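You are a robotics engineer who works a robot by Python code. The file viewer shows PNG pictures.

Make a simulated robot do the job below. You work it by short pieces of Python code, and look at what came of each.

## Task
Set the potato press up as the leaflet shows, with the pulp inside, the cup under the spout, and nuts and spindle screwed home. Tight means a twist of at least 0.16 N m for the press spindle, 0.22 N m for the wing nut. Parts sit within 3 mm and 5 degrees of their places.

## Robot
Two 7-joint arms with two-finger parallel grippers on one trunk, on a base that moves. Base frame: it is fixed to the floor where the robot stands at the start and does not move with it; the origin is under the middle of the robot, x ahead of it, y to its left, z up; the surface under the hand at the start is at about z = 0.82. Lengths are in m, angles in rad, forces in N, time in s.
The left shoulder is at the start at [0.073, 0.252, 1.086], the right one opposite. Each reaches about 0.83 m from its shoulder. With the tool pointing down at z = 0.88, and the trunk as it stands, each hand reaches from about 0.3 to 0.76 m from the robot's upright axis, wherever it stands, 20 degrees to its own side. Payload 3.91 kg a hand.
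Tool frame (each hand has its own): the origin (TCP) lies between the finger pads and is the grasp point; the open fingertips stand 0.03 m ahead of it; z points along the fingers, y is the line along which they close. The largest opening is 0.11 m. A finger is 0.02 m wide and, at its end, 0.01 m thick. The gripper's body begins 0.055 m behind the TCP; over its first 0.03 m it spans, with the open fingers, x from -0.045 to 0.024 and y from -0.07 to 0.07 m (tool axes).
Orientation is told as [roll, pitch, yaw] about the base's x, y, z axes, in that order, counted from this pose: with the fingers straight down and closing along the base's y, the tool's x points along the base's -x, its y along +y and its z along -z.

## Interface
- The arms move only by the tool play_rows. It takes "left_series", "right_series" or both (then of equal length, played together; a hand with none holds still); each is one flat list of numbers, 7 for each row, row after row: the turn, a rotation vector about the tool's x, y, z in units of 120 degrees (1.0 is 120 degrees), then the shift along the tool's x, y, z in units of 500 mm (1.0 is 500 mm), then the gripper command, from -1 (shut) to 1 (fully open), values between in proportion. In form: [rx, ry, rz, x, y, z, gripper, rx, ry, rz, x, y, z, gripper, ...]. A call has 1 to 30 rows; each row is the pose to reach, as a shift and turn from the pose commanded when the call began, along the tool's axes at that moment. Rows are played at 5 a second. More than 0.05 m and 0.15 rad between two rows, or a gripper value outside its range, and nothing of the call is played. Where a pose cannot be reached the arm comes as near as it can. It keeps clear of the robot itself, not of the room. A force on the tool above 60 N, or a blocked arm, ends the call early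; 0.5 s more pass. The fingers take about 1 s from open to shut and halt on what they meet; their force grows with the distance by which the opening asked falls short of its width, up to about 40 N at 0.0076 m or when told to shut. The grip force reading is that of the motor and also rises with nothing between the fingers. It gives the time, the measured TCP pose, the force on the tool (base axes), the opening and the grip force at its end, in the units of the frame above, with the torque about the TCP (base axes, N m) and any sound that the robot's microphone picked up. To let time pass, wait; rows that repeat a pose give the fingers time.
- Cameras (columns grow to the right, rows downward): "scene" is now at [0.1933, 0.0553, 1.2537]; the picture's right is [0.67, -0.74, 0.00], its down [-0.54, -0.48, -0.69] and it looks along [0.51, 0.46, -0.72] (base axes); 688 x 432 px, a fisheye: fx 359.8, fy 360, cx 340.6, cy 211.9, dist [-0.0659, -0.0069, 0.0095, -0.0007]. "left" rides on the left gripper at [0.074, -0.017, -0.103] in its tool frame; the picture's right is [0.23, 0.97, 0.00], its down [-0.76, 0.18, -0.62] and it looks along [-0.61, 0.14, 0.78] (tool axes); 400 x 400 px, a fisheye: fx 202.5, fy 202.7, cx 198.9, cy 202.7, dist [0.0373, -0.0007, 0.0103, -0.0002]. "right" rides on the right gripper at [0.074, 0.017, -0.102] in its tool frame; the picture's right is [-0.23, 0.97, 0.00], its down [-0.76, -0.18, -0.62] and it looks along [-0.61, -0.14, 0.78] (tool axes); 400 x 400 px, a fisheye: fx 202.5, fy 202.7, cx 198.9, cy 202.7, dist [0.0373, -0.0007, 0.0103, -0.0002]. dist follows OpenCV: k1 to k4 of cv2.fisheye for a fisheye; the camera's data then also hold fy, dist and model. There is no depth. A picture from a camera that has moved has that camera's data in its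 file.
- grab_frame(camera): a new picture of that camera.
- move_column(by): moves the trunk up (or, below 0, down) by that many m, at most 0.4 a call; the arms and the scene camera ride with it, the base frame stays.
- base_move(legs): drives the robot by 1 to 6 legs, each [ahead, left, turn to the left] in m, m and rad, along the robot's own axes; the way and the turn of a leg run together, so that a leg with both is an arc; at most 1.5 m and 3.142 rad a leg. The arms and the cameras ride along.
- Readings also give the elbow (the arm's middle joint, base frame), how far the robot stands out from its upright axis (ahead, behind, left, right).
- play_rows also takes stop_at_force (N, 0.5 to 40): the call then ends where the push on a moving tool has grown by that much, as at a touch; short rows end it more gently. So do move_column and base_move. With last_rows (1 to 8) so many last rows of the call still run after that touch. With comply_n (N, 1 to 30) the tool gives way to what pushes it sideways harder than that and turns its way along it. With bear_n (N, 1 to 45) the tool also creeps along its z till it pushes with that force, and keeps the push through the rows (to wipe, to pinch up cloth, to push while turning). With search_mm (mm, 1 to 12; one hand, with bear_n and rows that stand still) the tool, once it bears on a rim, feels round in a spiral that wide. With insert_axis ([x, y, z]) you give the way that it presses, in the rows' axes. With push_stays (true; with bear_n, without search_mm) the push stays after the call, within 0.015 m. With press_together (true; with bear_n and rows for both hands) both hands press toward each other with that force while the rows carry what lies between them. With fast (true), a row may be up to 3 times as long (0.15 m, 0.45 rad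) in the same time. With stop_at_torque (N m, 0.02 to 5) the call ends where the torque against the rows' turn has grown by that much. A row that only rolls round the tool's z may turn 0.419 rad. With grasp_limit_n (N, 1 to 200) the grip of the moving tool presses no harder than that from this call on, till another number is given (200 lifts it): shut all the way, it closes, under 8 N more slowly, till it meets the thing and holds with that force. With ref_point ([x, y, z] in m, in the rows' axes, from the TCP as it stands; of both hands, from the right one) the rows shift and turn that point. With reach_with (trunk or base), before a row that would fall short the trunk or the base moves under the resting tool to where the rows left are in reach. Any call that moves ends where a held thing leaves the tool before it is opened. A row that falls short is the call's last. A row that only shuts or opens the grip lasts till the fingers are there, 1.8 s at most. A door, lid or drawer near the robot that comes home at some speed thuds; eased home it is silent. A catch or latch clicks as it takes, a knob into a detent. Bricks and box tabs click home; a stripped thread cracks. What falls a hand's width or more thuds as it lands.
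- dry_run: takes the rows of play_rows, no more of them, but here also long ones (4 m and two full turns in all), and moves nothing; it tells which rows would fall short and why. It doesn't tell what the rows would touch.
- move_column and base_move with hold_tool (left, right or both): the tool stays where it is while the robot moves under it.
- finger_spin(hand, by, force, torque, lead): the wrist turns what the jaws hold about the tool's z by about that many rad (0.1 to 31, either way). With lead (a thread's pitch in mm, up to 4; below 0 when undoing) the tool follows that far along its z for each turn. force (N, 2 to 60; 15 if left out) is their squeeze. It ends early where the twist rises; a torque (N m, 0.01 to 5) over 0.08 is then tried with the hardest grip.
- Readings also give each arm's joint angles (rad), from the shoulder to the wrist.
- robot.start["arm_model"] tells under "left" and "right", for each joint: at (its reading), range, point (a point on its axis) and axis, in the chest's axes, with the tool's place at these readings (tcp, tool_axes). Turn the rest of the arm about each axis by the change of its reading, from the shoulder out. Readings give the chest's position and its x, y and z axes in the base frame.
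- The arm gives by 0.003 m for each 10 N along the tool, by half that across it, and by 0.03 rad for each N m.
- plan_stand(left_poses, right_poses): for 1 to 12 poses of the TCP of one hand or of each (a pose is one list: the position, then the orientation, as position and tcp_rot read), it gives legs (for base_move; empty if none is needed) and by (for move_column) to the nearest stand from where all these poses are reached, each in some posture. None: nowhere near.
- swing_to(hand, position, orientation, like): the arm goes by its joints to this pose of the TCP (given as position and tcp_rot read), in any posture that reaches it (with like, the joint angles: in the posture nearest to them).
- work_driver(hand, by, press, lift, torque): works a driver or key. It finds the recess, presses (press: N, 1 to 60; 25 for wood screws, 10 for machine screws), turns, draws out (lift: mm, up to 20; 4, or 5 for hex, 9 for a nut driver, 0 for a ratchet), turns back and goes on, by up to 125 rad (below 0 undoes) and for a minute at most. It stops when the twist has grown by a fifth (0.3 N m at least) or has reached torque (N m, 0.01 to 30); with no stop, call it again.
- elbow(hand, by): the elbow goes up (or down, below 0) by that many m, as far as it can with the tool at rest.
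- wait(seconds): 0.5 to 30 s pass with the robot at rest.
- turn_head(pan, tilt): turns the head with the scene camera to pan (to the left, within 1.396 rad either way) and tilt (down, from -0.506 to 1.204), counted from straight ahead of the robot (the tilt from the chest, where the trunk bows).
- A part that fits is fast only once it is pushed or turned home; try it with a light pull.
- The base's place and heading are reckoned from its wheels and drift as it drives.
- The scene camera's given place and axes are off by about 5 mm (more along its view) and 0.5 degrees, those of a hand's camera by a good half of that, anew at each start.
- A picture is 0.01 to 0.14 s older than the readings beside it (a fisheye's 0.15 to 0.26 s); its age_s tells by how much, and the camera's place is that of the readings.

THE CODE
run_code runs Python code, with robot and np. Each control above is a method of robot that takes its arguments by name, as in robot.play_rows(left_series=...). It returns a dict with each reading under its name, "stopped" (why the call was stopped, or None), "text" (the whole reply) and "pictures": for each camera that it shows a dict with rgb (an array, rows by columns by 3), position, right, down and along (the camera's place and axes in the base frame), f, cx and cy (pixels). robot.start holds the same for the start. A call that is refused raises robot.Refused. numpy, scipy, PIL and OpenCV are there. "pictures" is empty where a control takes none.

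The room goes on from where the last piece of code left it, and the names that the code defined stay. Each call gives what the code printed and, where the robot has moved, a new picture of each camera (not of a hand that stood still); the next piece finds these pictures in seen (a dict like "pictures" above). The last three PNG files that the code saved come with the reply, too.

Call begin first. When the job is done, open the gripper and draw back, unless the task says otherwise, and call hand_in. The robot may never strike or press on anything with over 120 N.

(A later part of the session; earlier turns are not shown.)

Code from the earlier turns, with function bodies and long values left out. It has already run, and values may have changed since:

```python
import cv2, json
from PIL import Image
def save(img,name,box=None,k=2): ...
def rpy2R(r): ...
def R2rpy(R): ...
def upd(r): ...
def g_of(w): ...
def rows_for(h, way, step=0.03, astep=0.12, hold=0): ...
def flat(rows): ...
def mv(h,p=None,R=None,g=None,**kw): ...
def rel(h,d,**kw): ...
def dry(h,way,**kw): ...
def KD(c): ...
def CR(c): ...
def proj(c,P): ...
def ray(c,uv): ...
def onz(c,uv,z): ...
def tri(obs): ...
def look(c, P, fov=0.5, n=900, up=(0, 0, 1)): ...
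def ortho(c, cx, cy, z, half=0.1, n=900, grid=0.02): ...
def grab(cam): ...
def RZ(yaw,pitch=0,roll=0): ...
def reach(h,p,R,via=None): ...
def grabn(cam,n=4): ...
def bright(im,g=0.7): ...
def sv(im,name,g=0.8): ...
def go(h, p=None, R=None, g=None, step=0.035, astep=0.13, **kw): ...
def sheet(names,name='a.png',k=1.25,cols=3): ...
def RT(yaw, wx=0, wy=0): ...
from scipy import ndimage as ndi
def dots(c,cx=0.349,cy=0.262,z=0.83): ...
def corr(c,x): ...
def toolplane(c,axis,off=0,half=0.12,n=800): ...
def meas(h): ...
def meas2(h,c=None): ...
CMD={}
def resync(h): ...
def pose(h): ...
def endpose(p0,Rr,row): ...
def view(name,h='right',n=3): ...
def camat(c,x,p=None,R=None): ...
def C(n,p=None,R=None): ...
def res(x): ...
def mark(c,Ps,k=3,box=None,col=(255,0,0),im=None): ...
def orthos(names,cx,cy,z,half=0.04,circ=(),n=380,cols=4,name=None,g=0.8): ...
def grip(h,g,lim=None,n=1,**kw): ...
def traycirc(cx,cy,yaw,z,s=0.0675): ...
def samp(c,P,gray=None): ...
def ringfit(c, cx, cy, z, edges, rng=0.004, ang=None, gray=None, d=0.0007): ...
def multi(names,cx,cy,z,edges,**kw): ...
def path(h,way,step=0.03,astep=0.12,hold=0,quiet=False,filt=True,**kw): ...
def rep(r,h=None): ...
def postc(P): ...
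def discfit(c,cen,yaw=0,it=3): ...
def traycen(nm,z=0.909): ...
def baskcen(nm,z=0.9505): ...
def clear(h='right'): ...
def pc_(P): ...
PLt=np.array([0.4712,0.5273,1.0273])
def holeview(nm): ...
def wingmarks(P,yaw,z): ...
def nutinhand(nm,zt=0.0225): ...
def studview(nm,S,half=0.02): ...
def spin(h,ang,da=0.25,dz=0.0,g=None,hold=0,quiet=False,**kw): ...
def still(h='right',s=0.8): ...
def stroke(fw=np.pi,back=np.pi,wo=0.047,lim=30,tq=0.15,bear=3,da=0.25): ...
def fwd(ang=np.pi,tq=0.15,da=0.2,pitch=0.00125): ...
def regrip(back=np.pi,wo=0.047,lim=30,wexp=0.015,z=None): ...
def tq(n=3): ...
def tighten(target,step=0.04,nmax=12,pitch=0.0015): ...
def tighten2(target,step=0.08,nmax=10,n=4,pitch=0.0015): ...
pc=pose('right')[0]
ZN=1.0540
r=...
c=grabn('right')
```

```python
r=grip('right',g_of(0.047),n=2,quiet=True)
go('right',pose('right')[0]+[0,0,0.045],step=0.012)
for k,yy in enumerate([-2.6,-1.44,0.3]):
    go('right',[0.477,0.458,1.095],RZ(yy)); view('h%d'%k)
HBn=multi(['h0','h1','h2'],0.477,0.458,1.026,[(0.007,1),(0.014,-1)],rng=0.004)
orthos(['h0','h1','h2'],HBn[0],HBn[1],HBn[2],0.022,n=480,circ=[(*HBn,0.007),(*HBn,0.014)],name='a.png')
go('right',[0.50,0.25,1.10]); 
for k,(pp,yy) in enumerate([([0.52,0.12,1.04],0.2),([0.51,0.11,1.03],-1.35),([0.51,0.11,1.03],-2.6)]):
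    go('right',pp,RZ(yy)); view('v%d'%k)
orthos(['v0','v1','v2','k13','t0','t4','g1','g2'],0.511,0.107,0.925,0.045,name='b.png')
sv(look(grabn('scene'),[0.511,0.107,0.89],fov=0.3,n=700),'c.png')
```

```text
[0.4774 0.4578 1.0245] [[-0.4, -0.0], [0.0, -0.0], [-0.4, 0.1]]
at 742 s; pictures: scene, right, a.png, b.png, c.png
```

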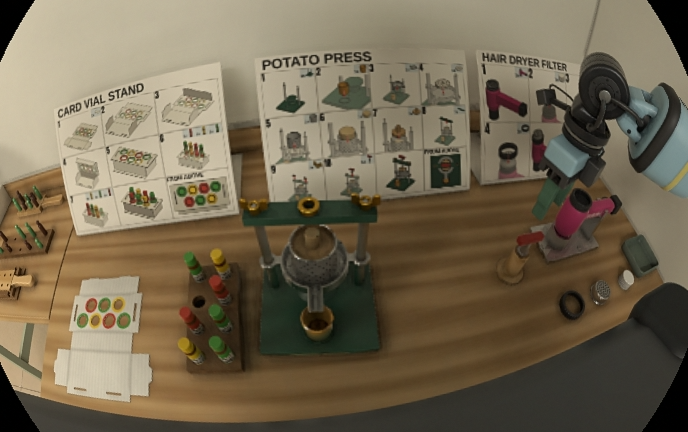

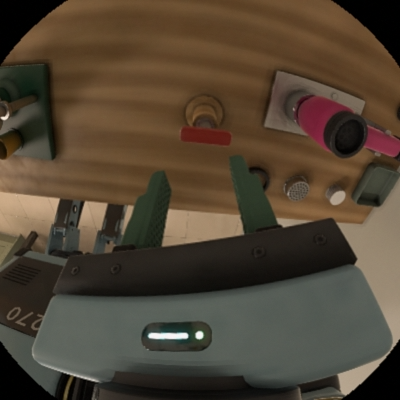

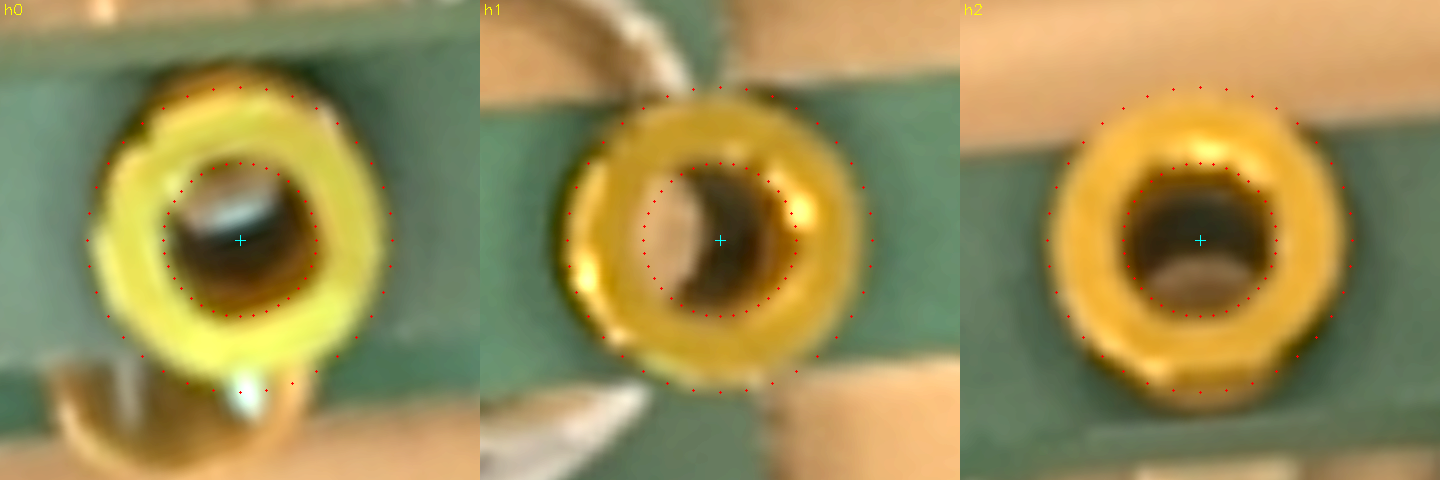

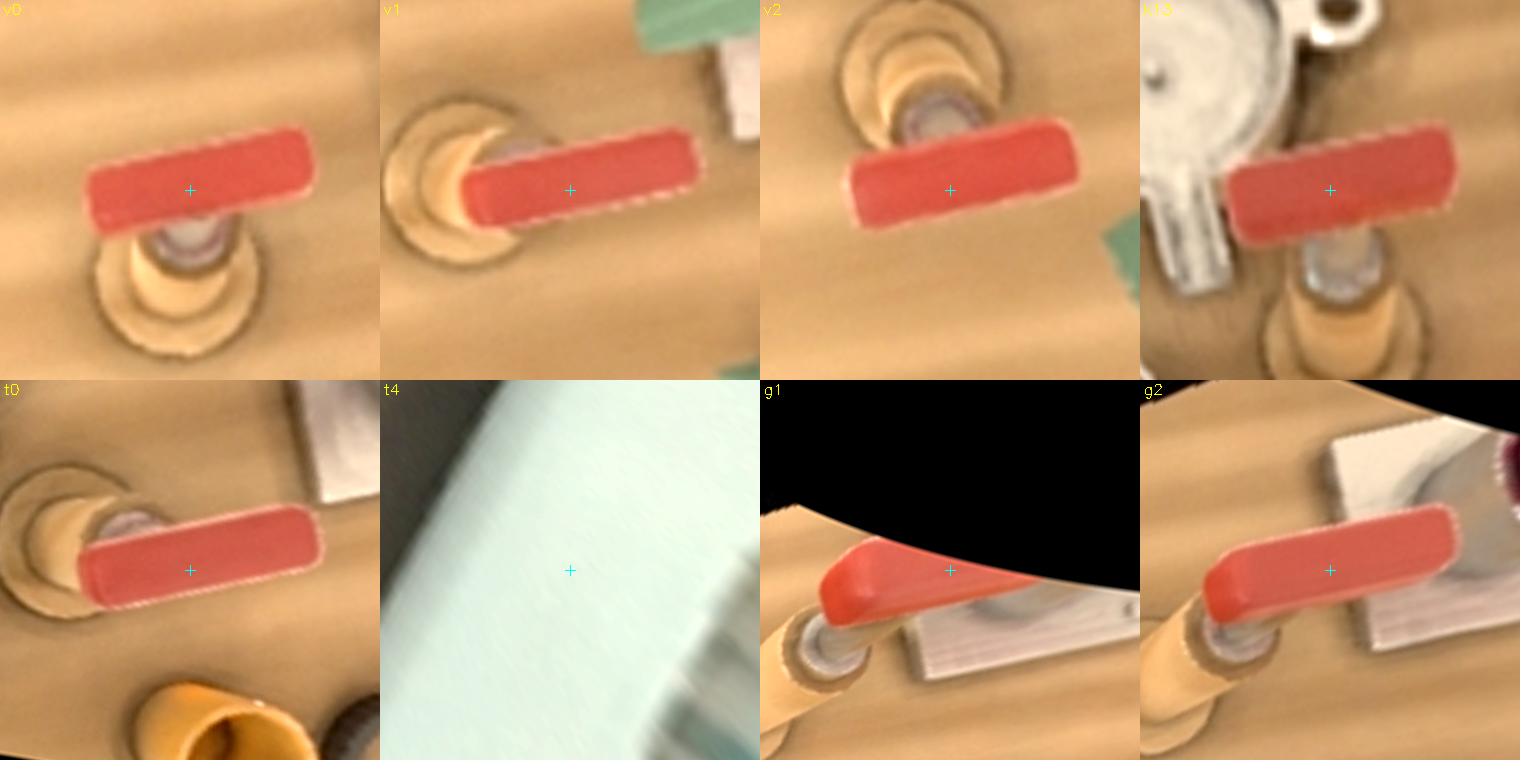

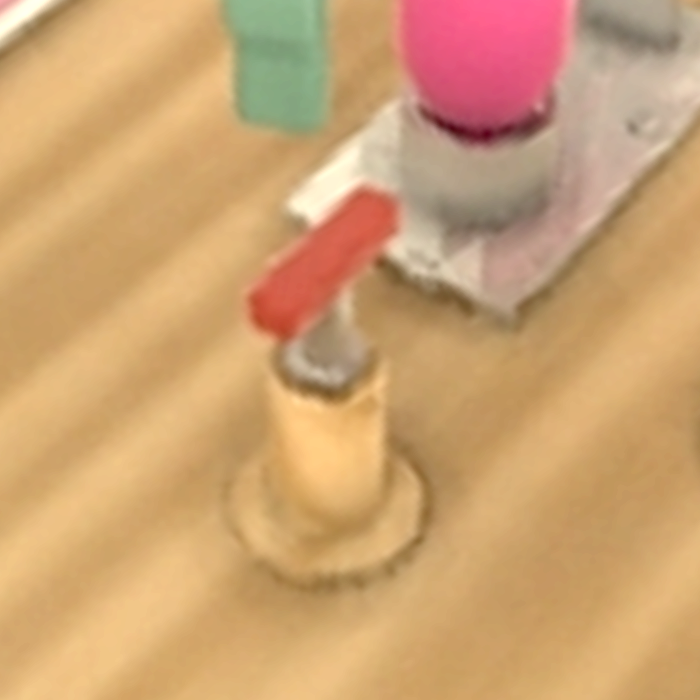

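```python
def redfit(c,cx,cy,z,half=0.045,n=450):
    im=ortho(c,cx,cy,z,half,n,grid=0).astype(float); R_,G_,B_=im[...,0],im[...,1],im[...,2]
    s=(R_-G_)/(R_+G_+1); m=(s>0.30)&(B_>0.55*G_)&(B_<1.25*G_); lab,k=ndi.label(m); m=ndi.binary_fill_holes(lab==1+np.argmax(ndi.sum(m,lab,range(1,k+1))))
    ij=np.argwhere(m); xy=np.c_[cx+half-ij[:,0]*2*half/(n-1),cy+half-ij[:,1]*2*half/(n-1)]
    (a,b),(w,h_),ang=cv2.minAreaRect((xy*1e4).astype(np.float32)); w_,v=np.linalg.eigh(np.cov(xy.T)); d=v[:,1]*np.sign(v[1,1])
    return np.array([a/1e4,b/1e4,z]),np.arctan2(-d[0],d[1]),sorted([w/1e4,h_/1e4])
obs=[]
for nm in ['v0','v1','v2','k13','t0','g2']:
    q,a,wh=redfit(C(nm),0.5138,0.1042,0.921); print(nm,q.round(4),round(a,3),np.round(wh,4)); obs.append((C(nm),proj(C(nm),q)))
HC,e=tri(obs); print(HC,e)
multi(['v0','v1','v2','t0','g1','g2'],0.5138,0.1042,0.824,[(0.029,-1)],rng=0.004)
RS=RZ(0.21-np.pi/2)
go('right',[HC[0],HC[1],1.02],RS,g=g_of(0.036)); r=go('right',[HC[0],HC[1],0.975],RS,step=0.012); c=view('v3')
print(redfit(C('v3',*c['cmd']),HC[0],HC[1],HC[2]),c['cmd'][0]); clear()
save(bright(c['rgb']),'a.png',k=2.5)
```

```text
v0 [0.5137 0.1039 0.921 ] 0.221 [0.0183 0.056 ]
v1 [0.5134 0.1032 0.921 ] 0.209 [0.016  0.0579]
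v2 [0.5146 0.1032 0.921 ] 0.208 [0.0196 0.0551]
k13 [0.5142 0.1048 0.921 ] 0.225 [0.0212 0.0579]
t0 [0.5136 0.103  0.921 ] 0.198 [0.0158 0.0586]
g2 [0.5137 0.1041 0.921 ] 0.245 [0.0181 0.0636]
[0.51386175 0.10373665 0.92119657] [[-0.1, 0.2], [0.4, -0.4], [-0.7, 0.5], [-0.9, -0.1], [0.7, 0.1], [0.4, 0.4]]
[0.5139 0.1041 0.8269] [[-0.5, -0.3], [0.2, -0.4], [-0.4, -0.6], [0.4, -0.5], [-0.1, 0.1], [1.0, 0.7]]
(array([0.51431636, 0.10278076, 0.92119657]), np.float64(0.20005837622070893), [0.015524649047851563, 0.058893927001953124]) [0.5137869  0.10394049 0.9749928 ]
elbow [ 0.3086 -0.124   1.1615] wrist [0.513 0.106 1.165] dist to posts [(0.318, 0.0), (0.445, 0.0)] [1.866, 1.246, -1.47, 1.995, -1.602, 1.585, -0.845]
at 746 s; pictures: scene, right, a.png
```

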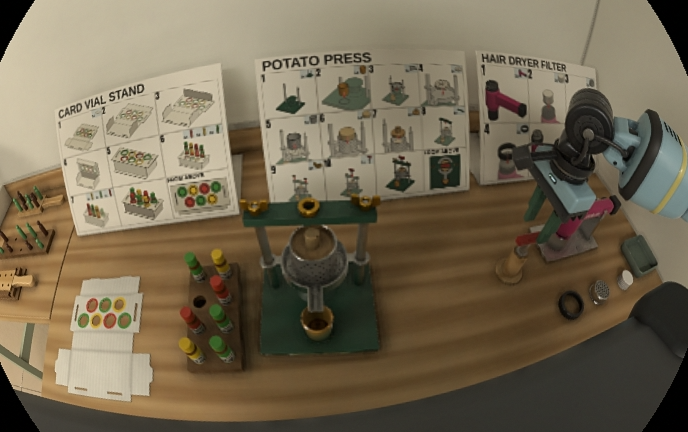

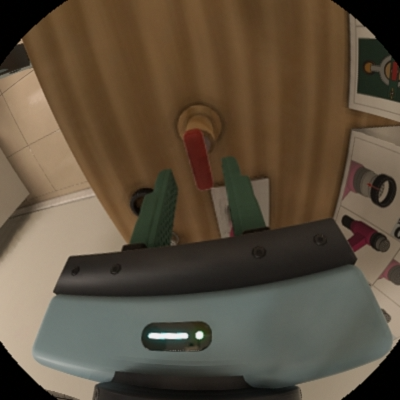

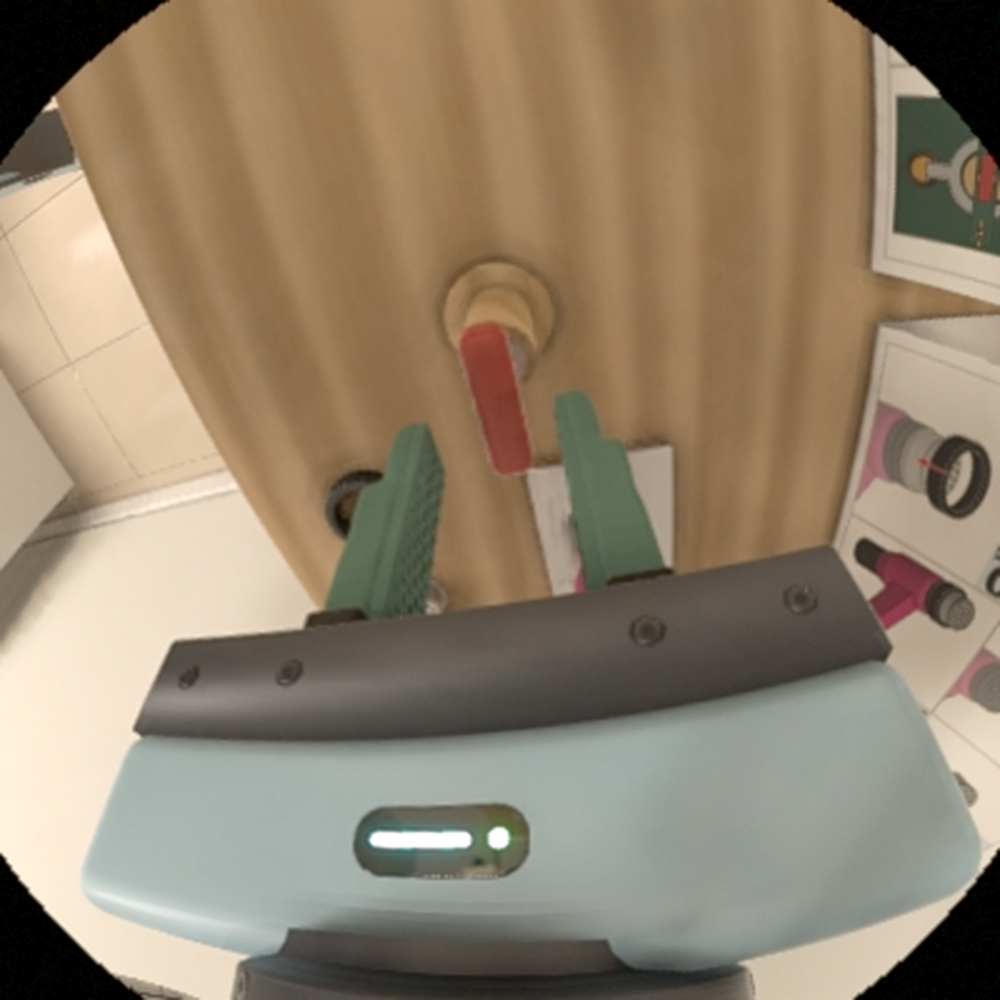

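```python
r=mv('right',[0.5141,0.1037,0.940],step=0.006,stop_at_force=4)
r=grip('right',-1,200,n=2); still()
r=rel('right',[0,0,0.015],step=0.003,stop_at_force=6)
if not r['stopped']:
    r=rel('right',[0,0,0.09],step=0.005,stop_at_force=6)
c=view('v4'); sS=grabn('scene')
save(bright(c['rgb']),'a.png',(120,80,280,240),k=5)
sv(look(sS,[0.514,0.104,0.94],fov=0.45,n=900),'b.png')
```

```text
right p [0.5142, 0.1045, 0.9416] rot [0.0, -0.001, -1.359] F [-0.3, 0.5, 0.3] T [0.0, -0.02, 0.04] open 0.0362 gf 0.1
  cmd [0.5142 0.1038 0.9401] [ 0.    -0.    -1.361]
right p [0.5143, 0.1046, 0.9417] rot [0.002, -0.001, -1.359] F [-0.1, -0.2, -1.2] T [0.0, -0.06, 0.01] open 0.0153 gf 40.1
  cmd [0.5142 0.1038 0.9401] [ 0.    -0.    -1.361]
  still: p [0.5147 0.1044 0.9405] yaw -1.359 F [-0.2, 1.0, 0.8] T [0.0, -0.03, 0.03] open 0.0153
right p [0.514, 0.1051, 0.9548] rot [0.0, -0.001, -1.359] F [0.5, 0.0, -0.7] T [0.03, 0.03, 0.0] open 0.0153 gf 39.9
  cmd [0.5143 0.1038 0.9552] [ 0.   -0.   -1.36]
right p [0.5131, 0.1037, 1.0452] rot [0.0, -0.001, -1.359] F [1.1, -0.7, -1.0] T [-0.02, -0.03, 0.01] open 0.0153 gf 40.4
  cmd [0.5141 0.1037 1.0452] [ 1.00e-03 -1.00e-03 -1.36e+00]
at 756 s; pictures: scene, right, a.png, b.png
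```

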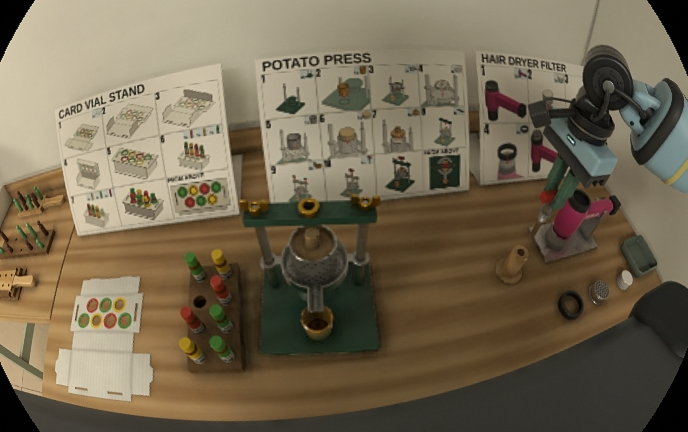

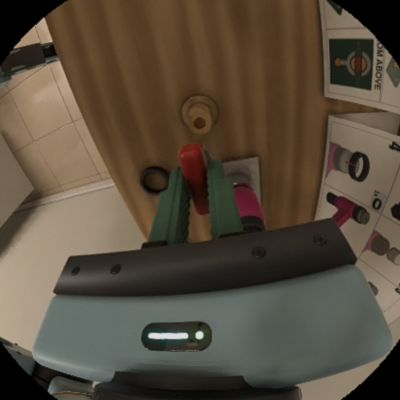

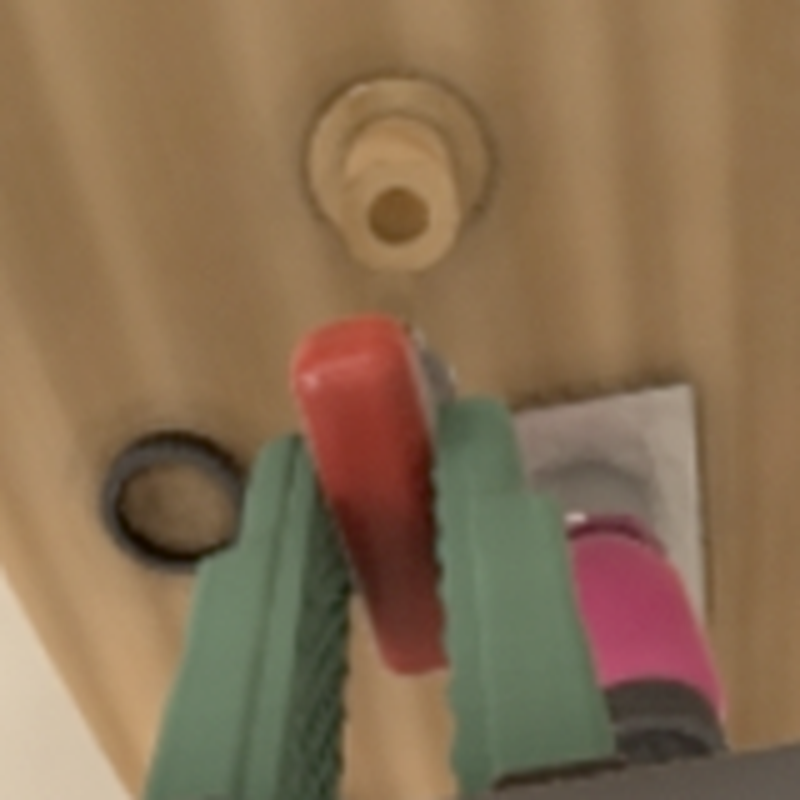

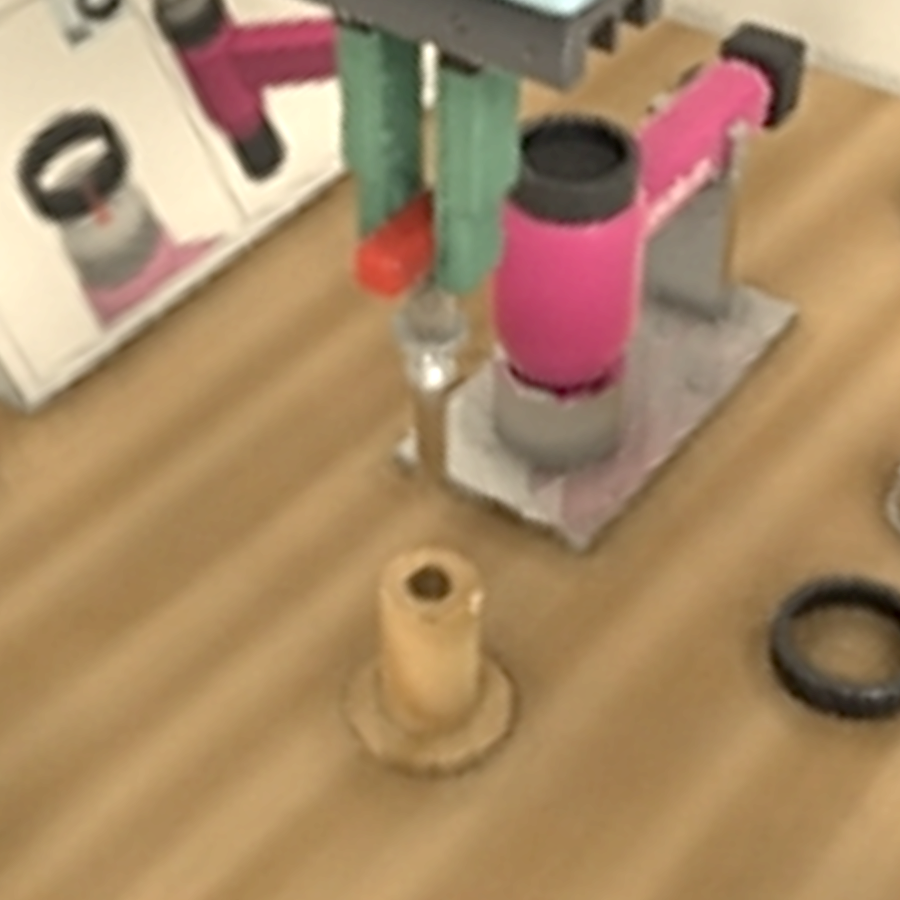

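```python
go('right',[0.50,0.15,1.12]); go('right',[0.45,0.30,1.15])
def sideview(c,p,half=0.03,z0=0.0,z1=-0.13,n=1000):
    d=p-c['position']; d[2]=0; d/=np.linalg.norm(d); rt=np.array([d[1],-d[0],0]); m=int(n*2*half/(z0-z1))
    U,Z=np.meshgrid(np.linspace(-half,half,m),np.linspace(z0,z1,n))
    uv=proj(c,p+U[...,None]*rt+Z[...,None]*np.array([0,0,1.])).astype(np.float32); im=bright(cv2.remap(c['rgb'],uv[...,0],uv[...,1],cv2.INTER_CUBIC)).copy()
    for k in range(0,n,12): im[k:k+4,m//2]=(0,255,255)
    for v in np.arange(np.ceil(z1*100),z0*100+.1)/100:
        j=int((z0-v)/(z0-z1)*(n-1)); cv2.line(im,(0,j),(25,j),(255,0,0),1); cv2.putText(im,'%.2f'%v,(26,j+4),0,0.4,(255,0,0),1)
    return im
ims=[]
for yy in (-1.3,0.25,-2.9):
    r=go('right',[0.45,0.30,1.15],RZ(yy)); upd(robot.wait(seconds=0.5)); sS=grabn('scene',4); ims.append(sideview(sS,pose('right')[0]))
Image.fromarray(np.hstack(ims)).save('a.png')
dry('right',[([0.477,0.458,1.17],RZ(0.9),None)],step=0.1,astep=0.3) if False else None
print(reach('right',[0.477,0.458,1.17],RZ(-1.4)))
```

```text
right p [0.4485, 0.3005, 1.1504] rot [-0.005, -0.002, 1.464] F [-0.5, 0.5, -0.7] T [0.01, -0.03, 0.02] open 0.0153 gf 40.1
  t 765.1 {'right hand out of reach, approached as far as the arm can': 'row 11 (row 11: joint 6, 7 at its end (1 is at the shoulder); short by 0.001 m and 0.157 rad)'}
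Traceback (most recent call last):
  File "code94", line 13, in <module>
    r=go('right',[0.45,0.30,1.15],RZ(yy)); upd(robot.wait(seconds=0.5)); sS=grabn('scene',4); ims.append(sideview(sS,pose('right')[0]))
  File "code13", line 14, in go
    rep(r,h); raise RuntimeError('short/stopped')
              ^^^^^^^^^^^^^^^^^^^^^^^^^^^^^^^^^^^
RuntimeError: short/stopped
at 765 s; pictures: scene, right
```

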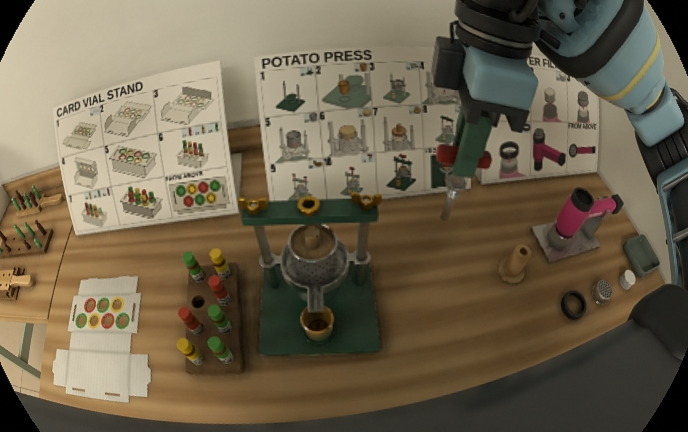

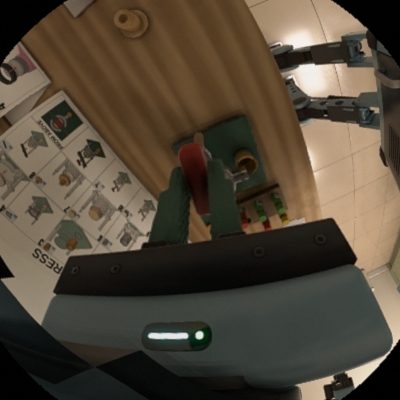

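```python
def sideshot():
    upd(robot.wait(seconds=0.5)); sS=grabn('scene',4); return sideview(sS,pose('right')[0])
ims=ims[:2]
go('right',[0.45,0.30,1.15],RZ(0.0)); go('right',[0.45,0.30,1.15],RZ(-1.5)); r=go('right',[0.45,0.30,1.15],RZ(-2.9)); ims.append(sideshot()); c=view('v5')
Image.fromarray(np.hstack(ims)).save('a.png')
p,R=c['tcp'],c['R']; cc=C('v5')
im=mark(cc,[p+R@[0,0,z] for z in np.arange(0.05,0.125,0.01)],k=10)
Image.fromarray(im[1100:1800,1650:2350]).save('b.png')
print(reach('right',[0.477,0.458,1.17],RZ(-1.4)))
```

```text
every row is in reach
at 774 s; pictures: scene, right, a.png, b.png
```

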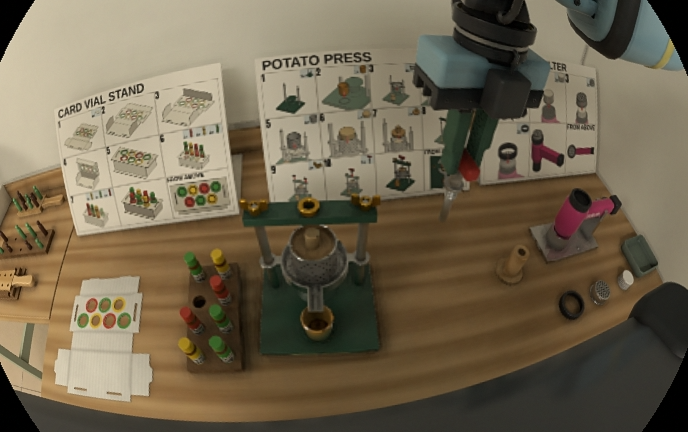

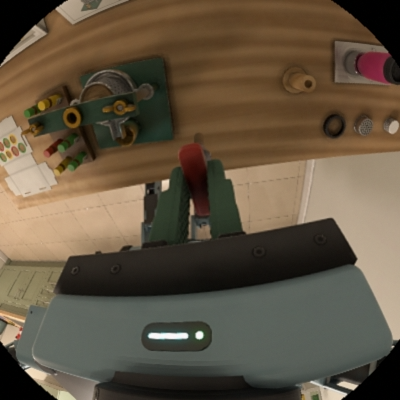

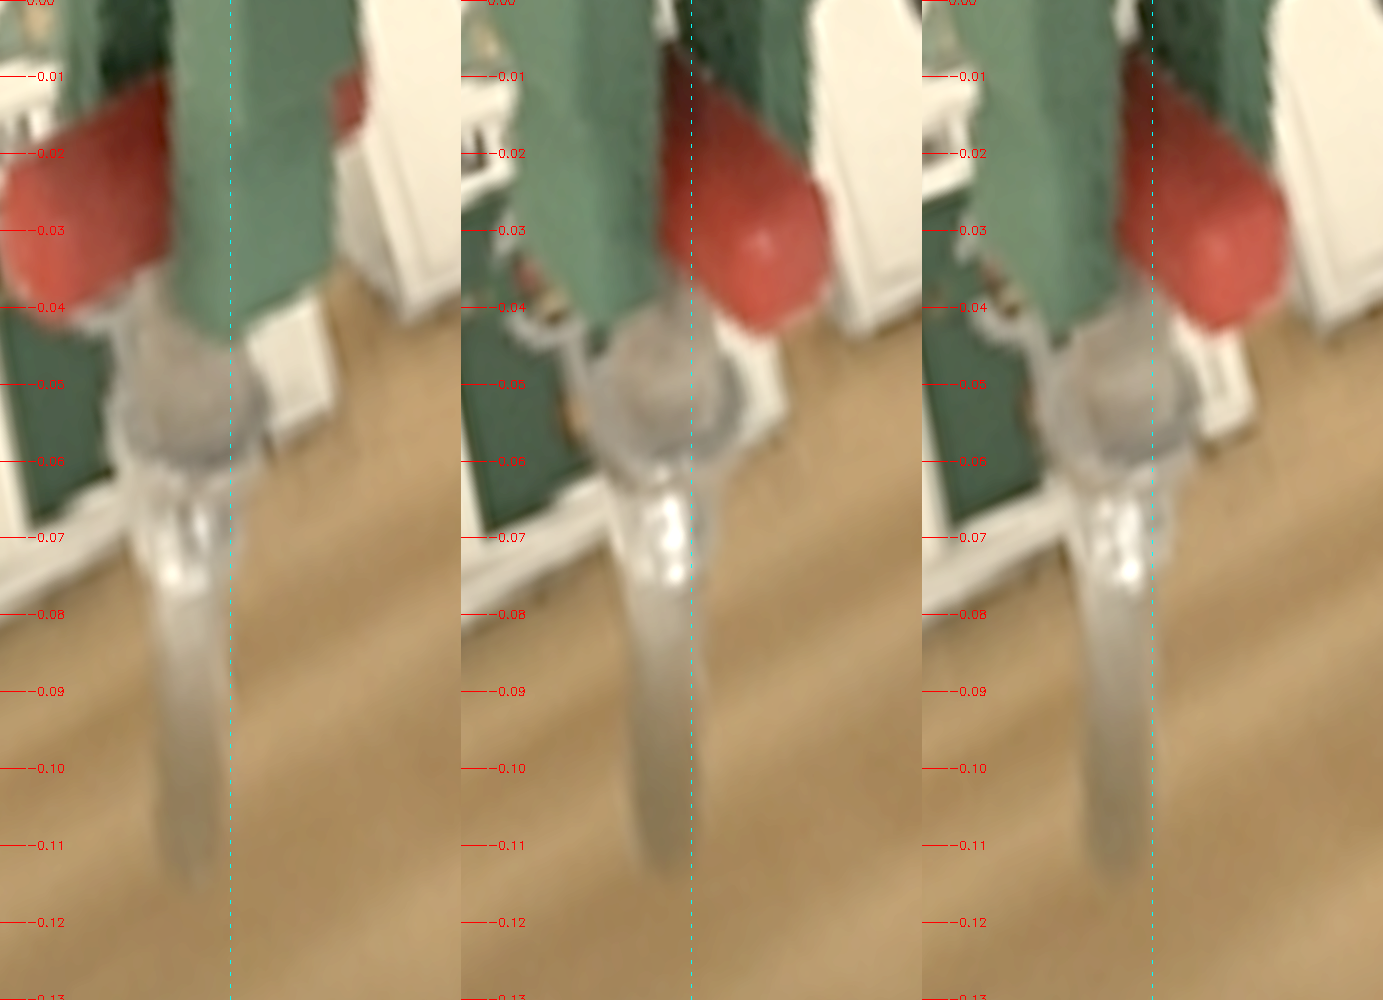

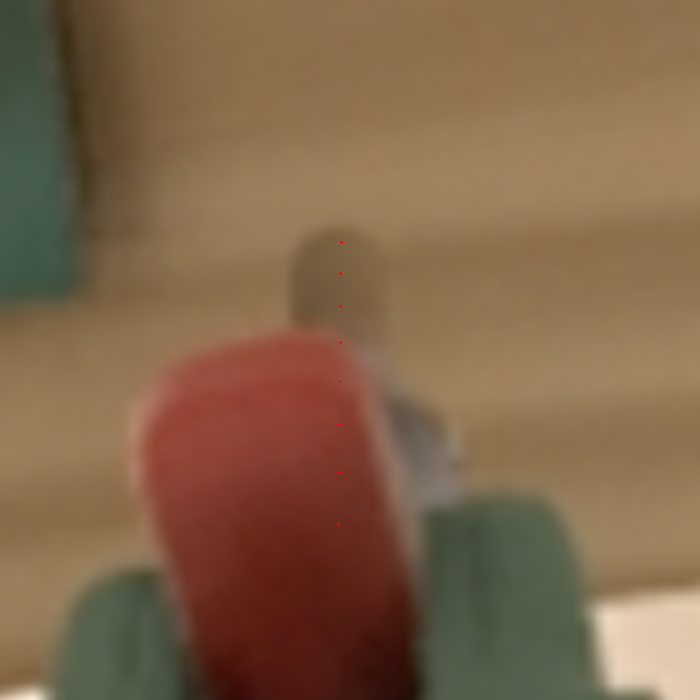

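```python
HB2=np.array([0.4774,0.4580,1.0255])
go('right',[0.45,0.30,1.175],RZ(-1.4)); go('right',[HB2[0],HB2[1],1.175],RZ(-1.4))
ims=[]
for k,yy in enumerate((-2.2,-0.7,0.8)):
    r=go('right',[HB2[0],HB2[1],1.155],RZ(yy),step=0.01); c=view('w%d'%k); p,R=c['cmd']
    b=ringfit(C('w%d'%k,p,R),HB2[0],HB2[1],HB2[2],[(0.007,1),(0.0135,-1)],rng=0.003); print((b-p).round(4),p.round(4),r['right_joint angles'],r["right joints allow a turn about the tool's z of"])
    ims.append(orthos([C('w%d'%k,p,R)],p[0],p[1],HB2[2],0.022,n=480,circ=[(p[0],p[1],HB2[2],0.007),(p[0],p[1],HB2[2],0.0135),(p[0],p[1],p[2]-0.11,0.005)]))
Image.fromarray(np.hstack(ims)).save('a.png')
```

```text
[ 0.0011 -0.0004 -0.1296] [0.4771 0.4581 1.1551] [2.517, 0.232, -1.751, 1.532, -1.044, 1.553, 0.49] [2.793, -3.491]
[ 0.0006 -0.0002 -0.1295] [0.4773 0.4579 1.155 ] [2.358, 0.244, -1.548, 1.531, -1.201, 1.696, -0.935] [4.363, -2.094]
[-0.0006  0.0002 -0.1296] [0.4773 0.4578 1.1551] [2.3, 0.244, -1.471, 1.534, -1.258, 1.751, -2.417] [5.585, -0.524]
at 788 s; pictures: scene, right, a.png
```

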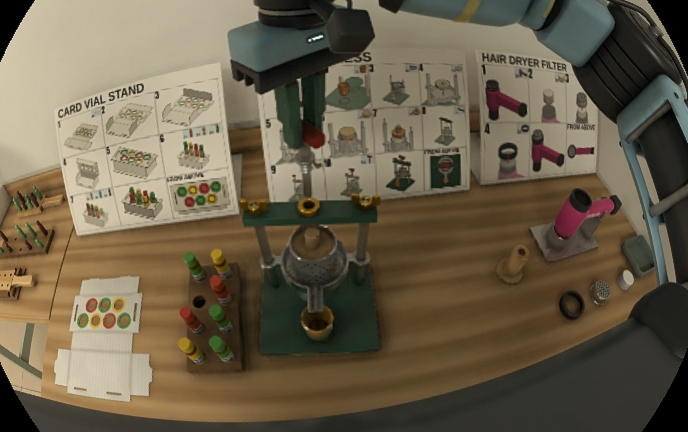

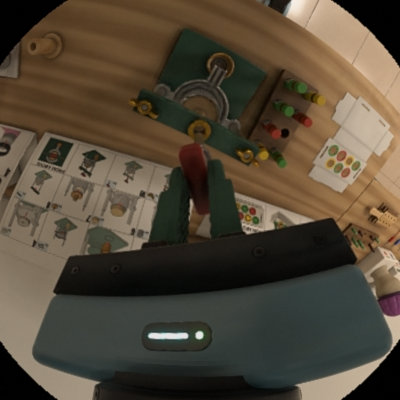

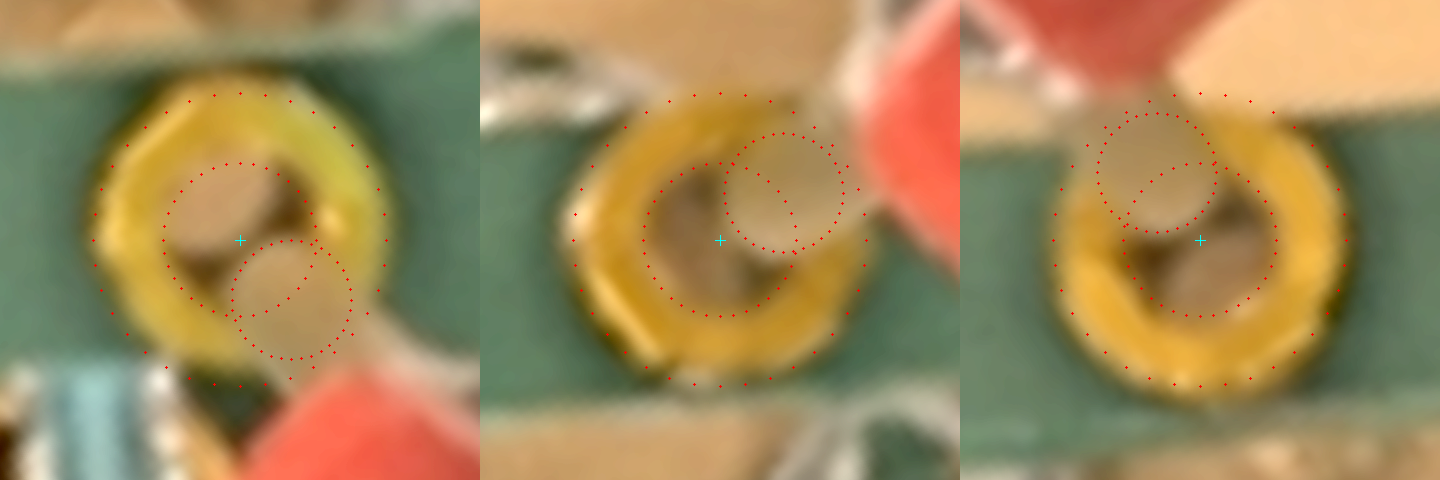

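```python
pc=pose('right')[0]; SP=np.array([pc[0]+0.0002,pc[1]])
r=mv('right',[SP[0],SP[1],1.143],RZ(1.1),step=0.006,filt=False,quiet=True)
r=mv('right',[SP[0],SP[1],1.105],step=0.002,stop_at_force=3.5,filt=False); still()
if not r['stopped']:
    r=mv('right',[SP[0],SP[1],1.08],step=0.001,stop_at_force=3.5,filt=False); still()
c=grabn('right'); save(bright(c['rgb']),'a.png',(140,110,260,230),k=6)
sv(look(grabn('scene'),HB2+[0,0,-0.005],fov=0.4,n=900),'b.png')
```

```text
right p [0.4782, 0.4589, 1.1035] rot [-0.002, 0.003, 1.101] F [0.9, 0.1, -1.4] T [-0.01, 0.01, 0.02] open 0.0153 gf 40.3
  cmd [0.4775 0.4578 1.105 ] [0.  0.  1.1]
  still: p [0.478  0.4585 1.1043] yaw 1.104 F [-0.3, -1.3, -2.0] T [-0.04, 0.01, -0.01] open 0.0153
right p [0.4773, 0.4579, 1.0988] rot [0.0, 0.004, 1.101] F [0.0, 1.3, 0.2] T [0.05, 0.05, 0.02] open 0.0153 gf 40.0
  t 795.6 {'stopped': "stopped in row 8 (right hand): the force on the tool changed by as much as was asked; the commanded pose now lies on the row's line, as far along as the tool got"}
  cmd [0.4775 0.4578 1.0992] [0.  0.  1.1]
  still: p [0.4773 0.4578 1.0992] yaw 1.101 F [0.3, 0.5, 0.7] T [0.05, -0.04, 0.04] open 0.0153
at 796 s; pictures: scene, right, a.png, b.png
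```

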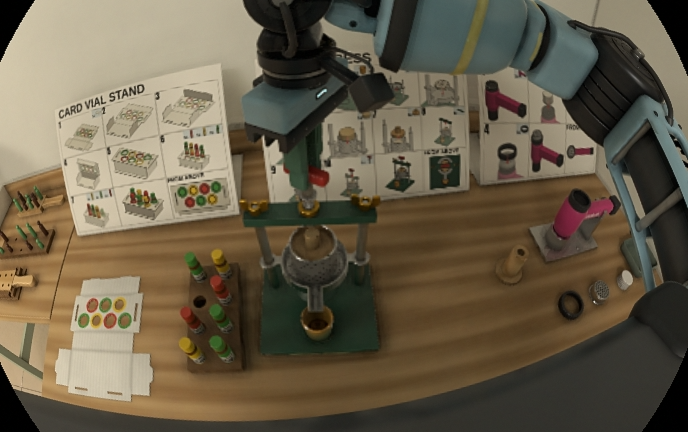

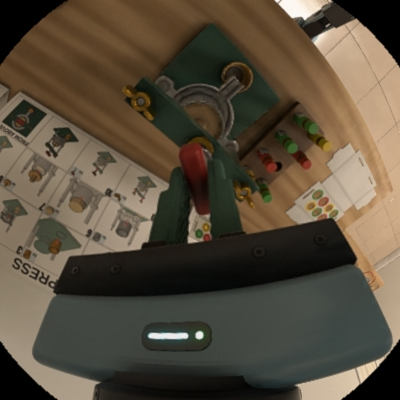

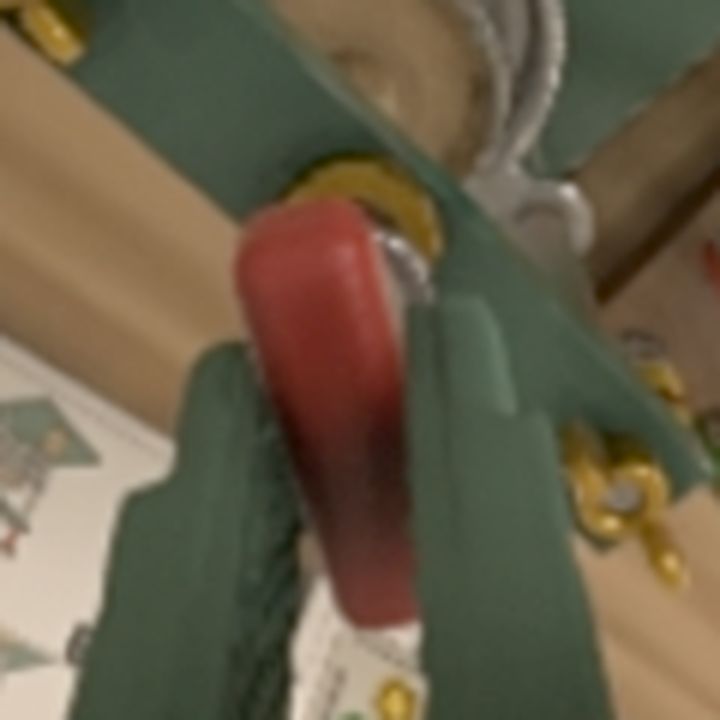

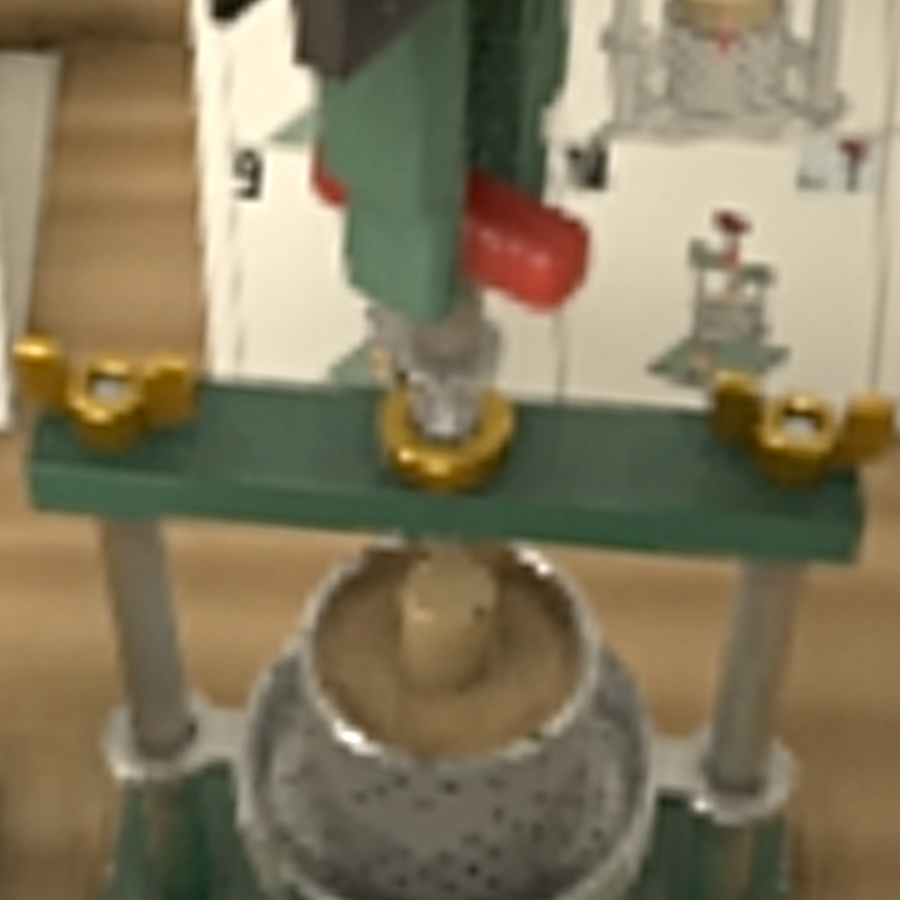

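```python
r=spin('right',2.7,da=0.2,bear_n=3,stop_at_torque=0.12)
if not r['stopped']: r=spin('right',2.7,da=0.2,bear_n=3,stop_at_torque=0.12)
still(); pc=pose('right')[0]
r=mv('right',pc+[0,0,0.0033],step=0.0007,filt=False,hold=2,quiet=True); still()
r=mv('right',pc+[0,0,0.001],step=0.001,filt=False,hold=1,quiet=True); still()
sv(look(grabn('scene'),HB2+[0,0,-0.005],fov=0.4,n=900),'b.png')
```

```text
right p [0.4768, 0.4583, 1.0986] rot [-0.001, 0.003, -1.598] F [-0.4, 0.0, -0.7] T [-0.04, 0.01, 0.01] open 0.0153 gf 40.1
  j7 -0.019 cmd [0.4775 0.4578 1.0982] [ 0.   0.  -1.6]
right p [0.4771, 0.459, 1.0968] rot [0.001, 0.003, 1.982] F [-0.2, 0.7, 1.3] T [-0.02, -0.02, 0.03] open 0.0153 gf 39.9
  j7 2.597 cmd [0.4775 0.4578 1.0965] [0.    0.    1.983]
  still: p [0.4773 0.4583 1.0965] yaw 1.982 F [-0.3, -0.4, -0.1] T [-0.01, -0.03, -0.02] open 0.0153
  still: p [0.4773 0.4583 1.0965] yaw 1.982 F [-1.0, 0.2, -10.2] T [0.03, -0.01, 0.01] open 0.0153
  still: p [0.4773 0.4583 1.0965] yaw 1.982 F [-1.0, 0.2, -7.2] T [0.04, 0.02, 0.01] open 0.0153
at 808 s; pictures: scene, right, b.png
```

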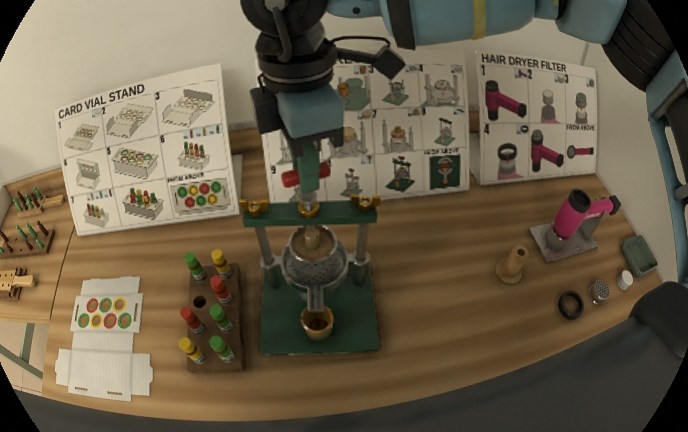

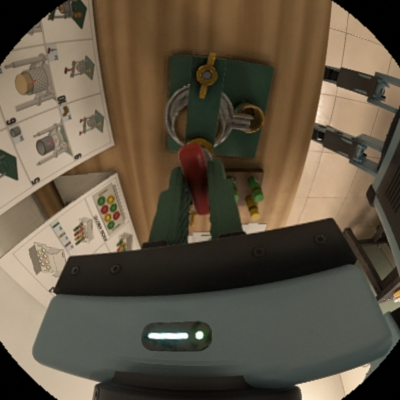

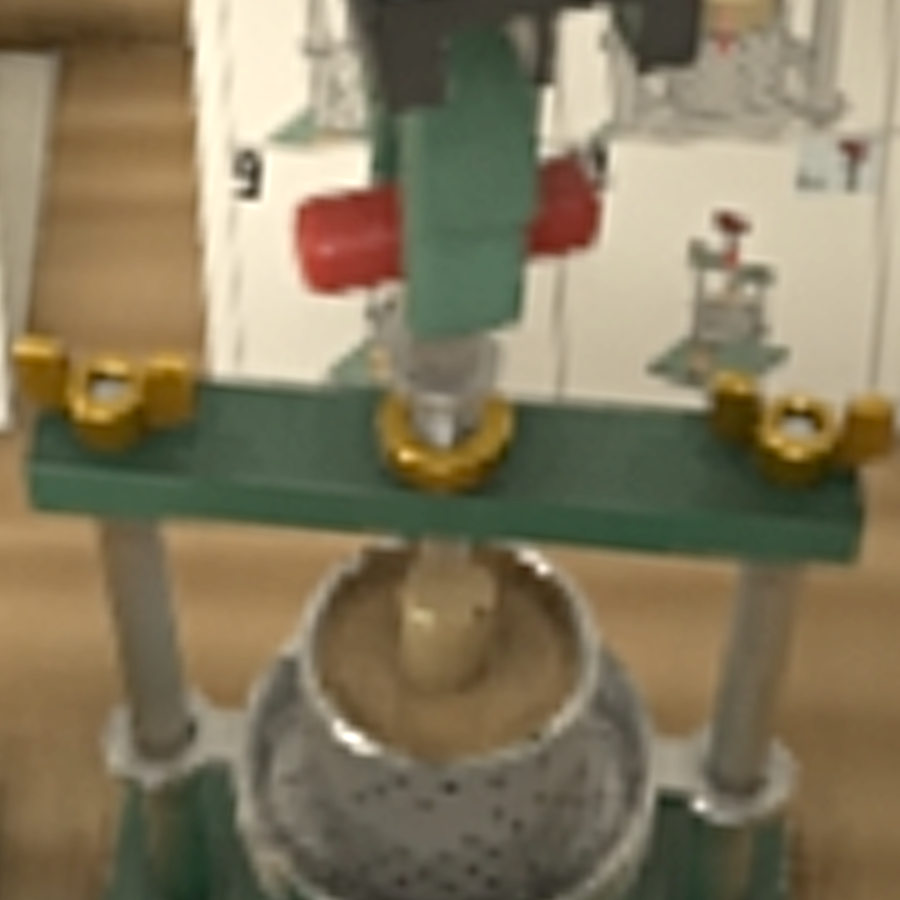

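```python
rel('right',[0,0,-0.002],filt=False,hold=1,quiet=True); still()
r=grip('right',g_of(0.072),n=2,quiet=True); still()
zs=meas2('right')[0][2]; print(zs,pose('right')[0])
CMD['right']=(np.r_[pose('right')[0][:2],zs],pose('right')[1])
regrip(wo=0.072,lim=200,wexp=0.0153,z=1.0968); r=fwd(2.2,pitch=0.003,tq=0.1,da=0.2)
for i in range(4):
    if r['stopped']: break
    regrip(wo=0.072,lim=200,wexp=0.0153); r=fwd(pitch=0.003,tq=0.1,da=0.2)
still()
c=grabn('right'); save(bright(c['rgb']),'a.png',(140,110,260,230),k=6)
sv(look(grabn('scene'),HB2+[0,0,-0.005],fov=0.4,n=900),'b.png')
```

```text
still: p [0.4772 0.4583 1.0965] yaw 1.982 F [0.6, 0.1, 1.8] T [-0.05, -0.01, 0.0] open 0.0153
  still: p [0.477  0.4584 1.0953] yaw 1.982 F [0.0, -0.6, 0.1] T [0.0, 0.01, -0.01] open 0.0723
1.095338586865768 [0.47753305 0.4577523  1.09546566]
regrip w 0.0151 F [0.8, -0.2, -0.5] z 1.0964
  fwd z 1.0950 F [3.3, -0.1, 1.5] T [-0.01, -0.01, 0.07] j7 1.712 w 0.0151 None []
regrip w 0.015 F [-0.4, -0.9, -0.6] z 1.0947
  fwd z 1.0934 F [-1.6, -0.2, -0.2] T [0.0, -0.07, -0.01] j7 1.705 w 0.015 None []
regrip w 0.0152 F [0.0, -0.7, -0.2] z 1.0948
  fwd z 1.0914 F [3.4, -0.2, -0.3] T [-0.03, -0.02, -0.02] j7 1.712 w 0.0152 None []
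regrip w 0.0152 F [-0.2, -1.6, -0.3] z 1.0911
  fwd z 1.0903 F [2.9, -1.3, -0.4] T [0.01, 0.01, 0.05] j7 1.71 w 0.0152 None []
regrip w 0.0152 F [-0.5, -0.7, 0.1] z 1.0905
  fwd z 1.0881 F [1.9, -2.4, -0.1] T [-0.02, -0.03, 0.03] j7 1.717 w 0.0152 None []
  still: p [0.4777 0.4577 1.0881] yaw 2.923 F [2.7, -2.4, 0.0] T [0.02, 0.03, 0.02] open 0.0152
at 852 s; pictures: scene, right, a.png, b.png
```

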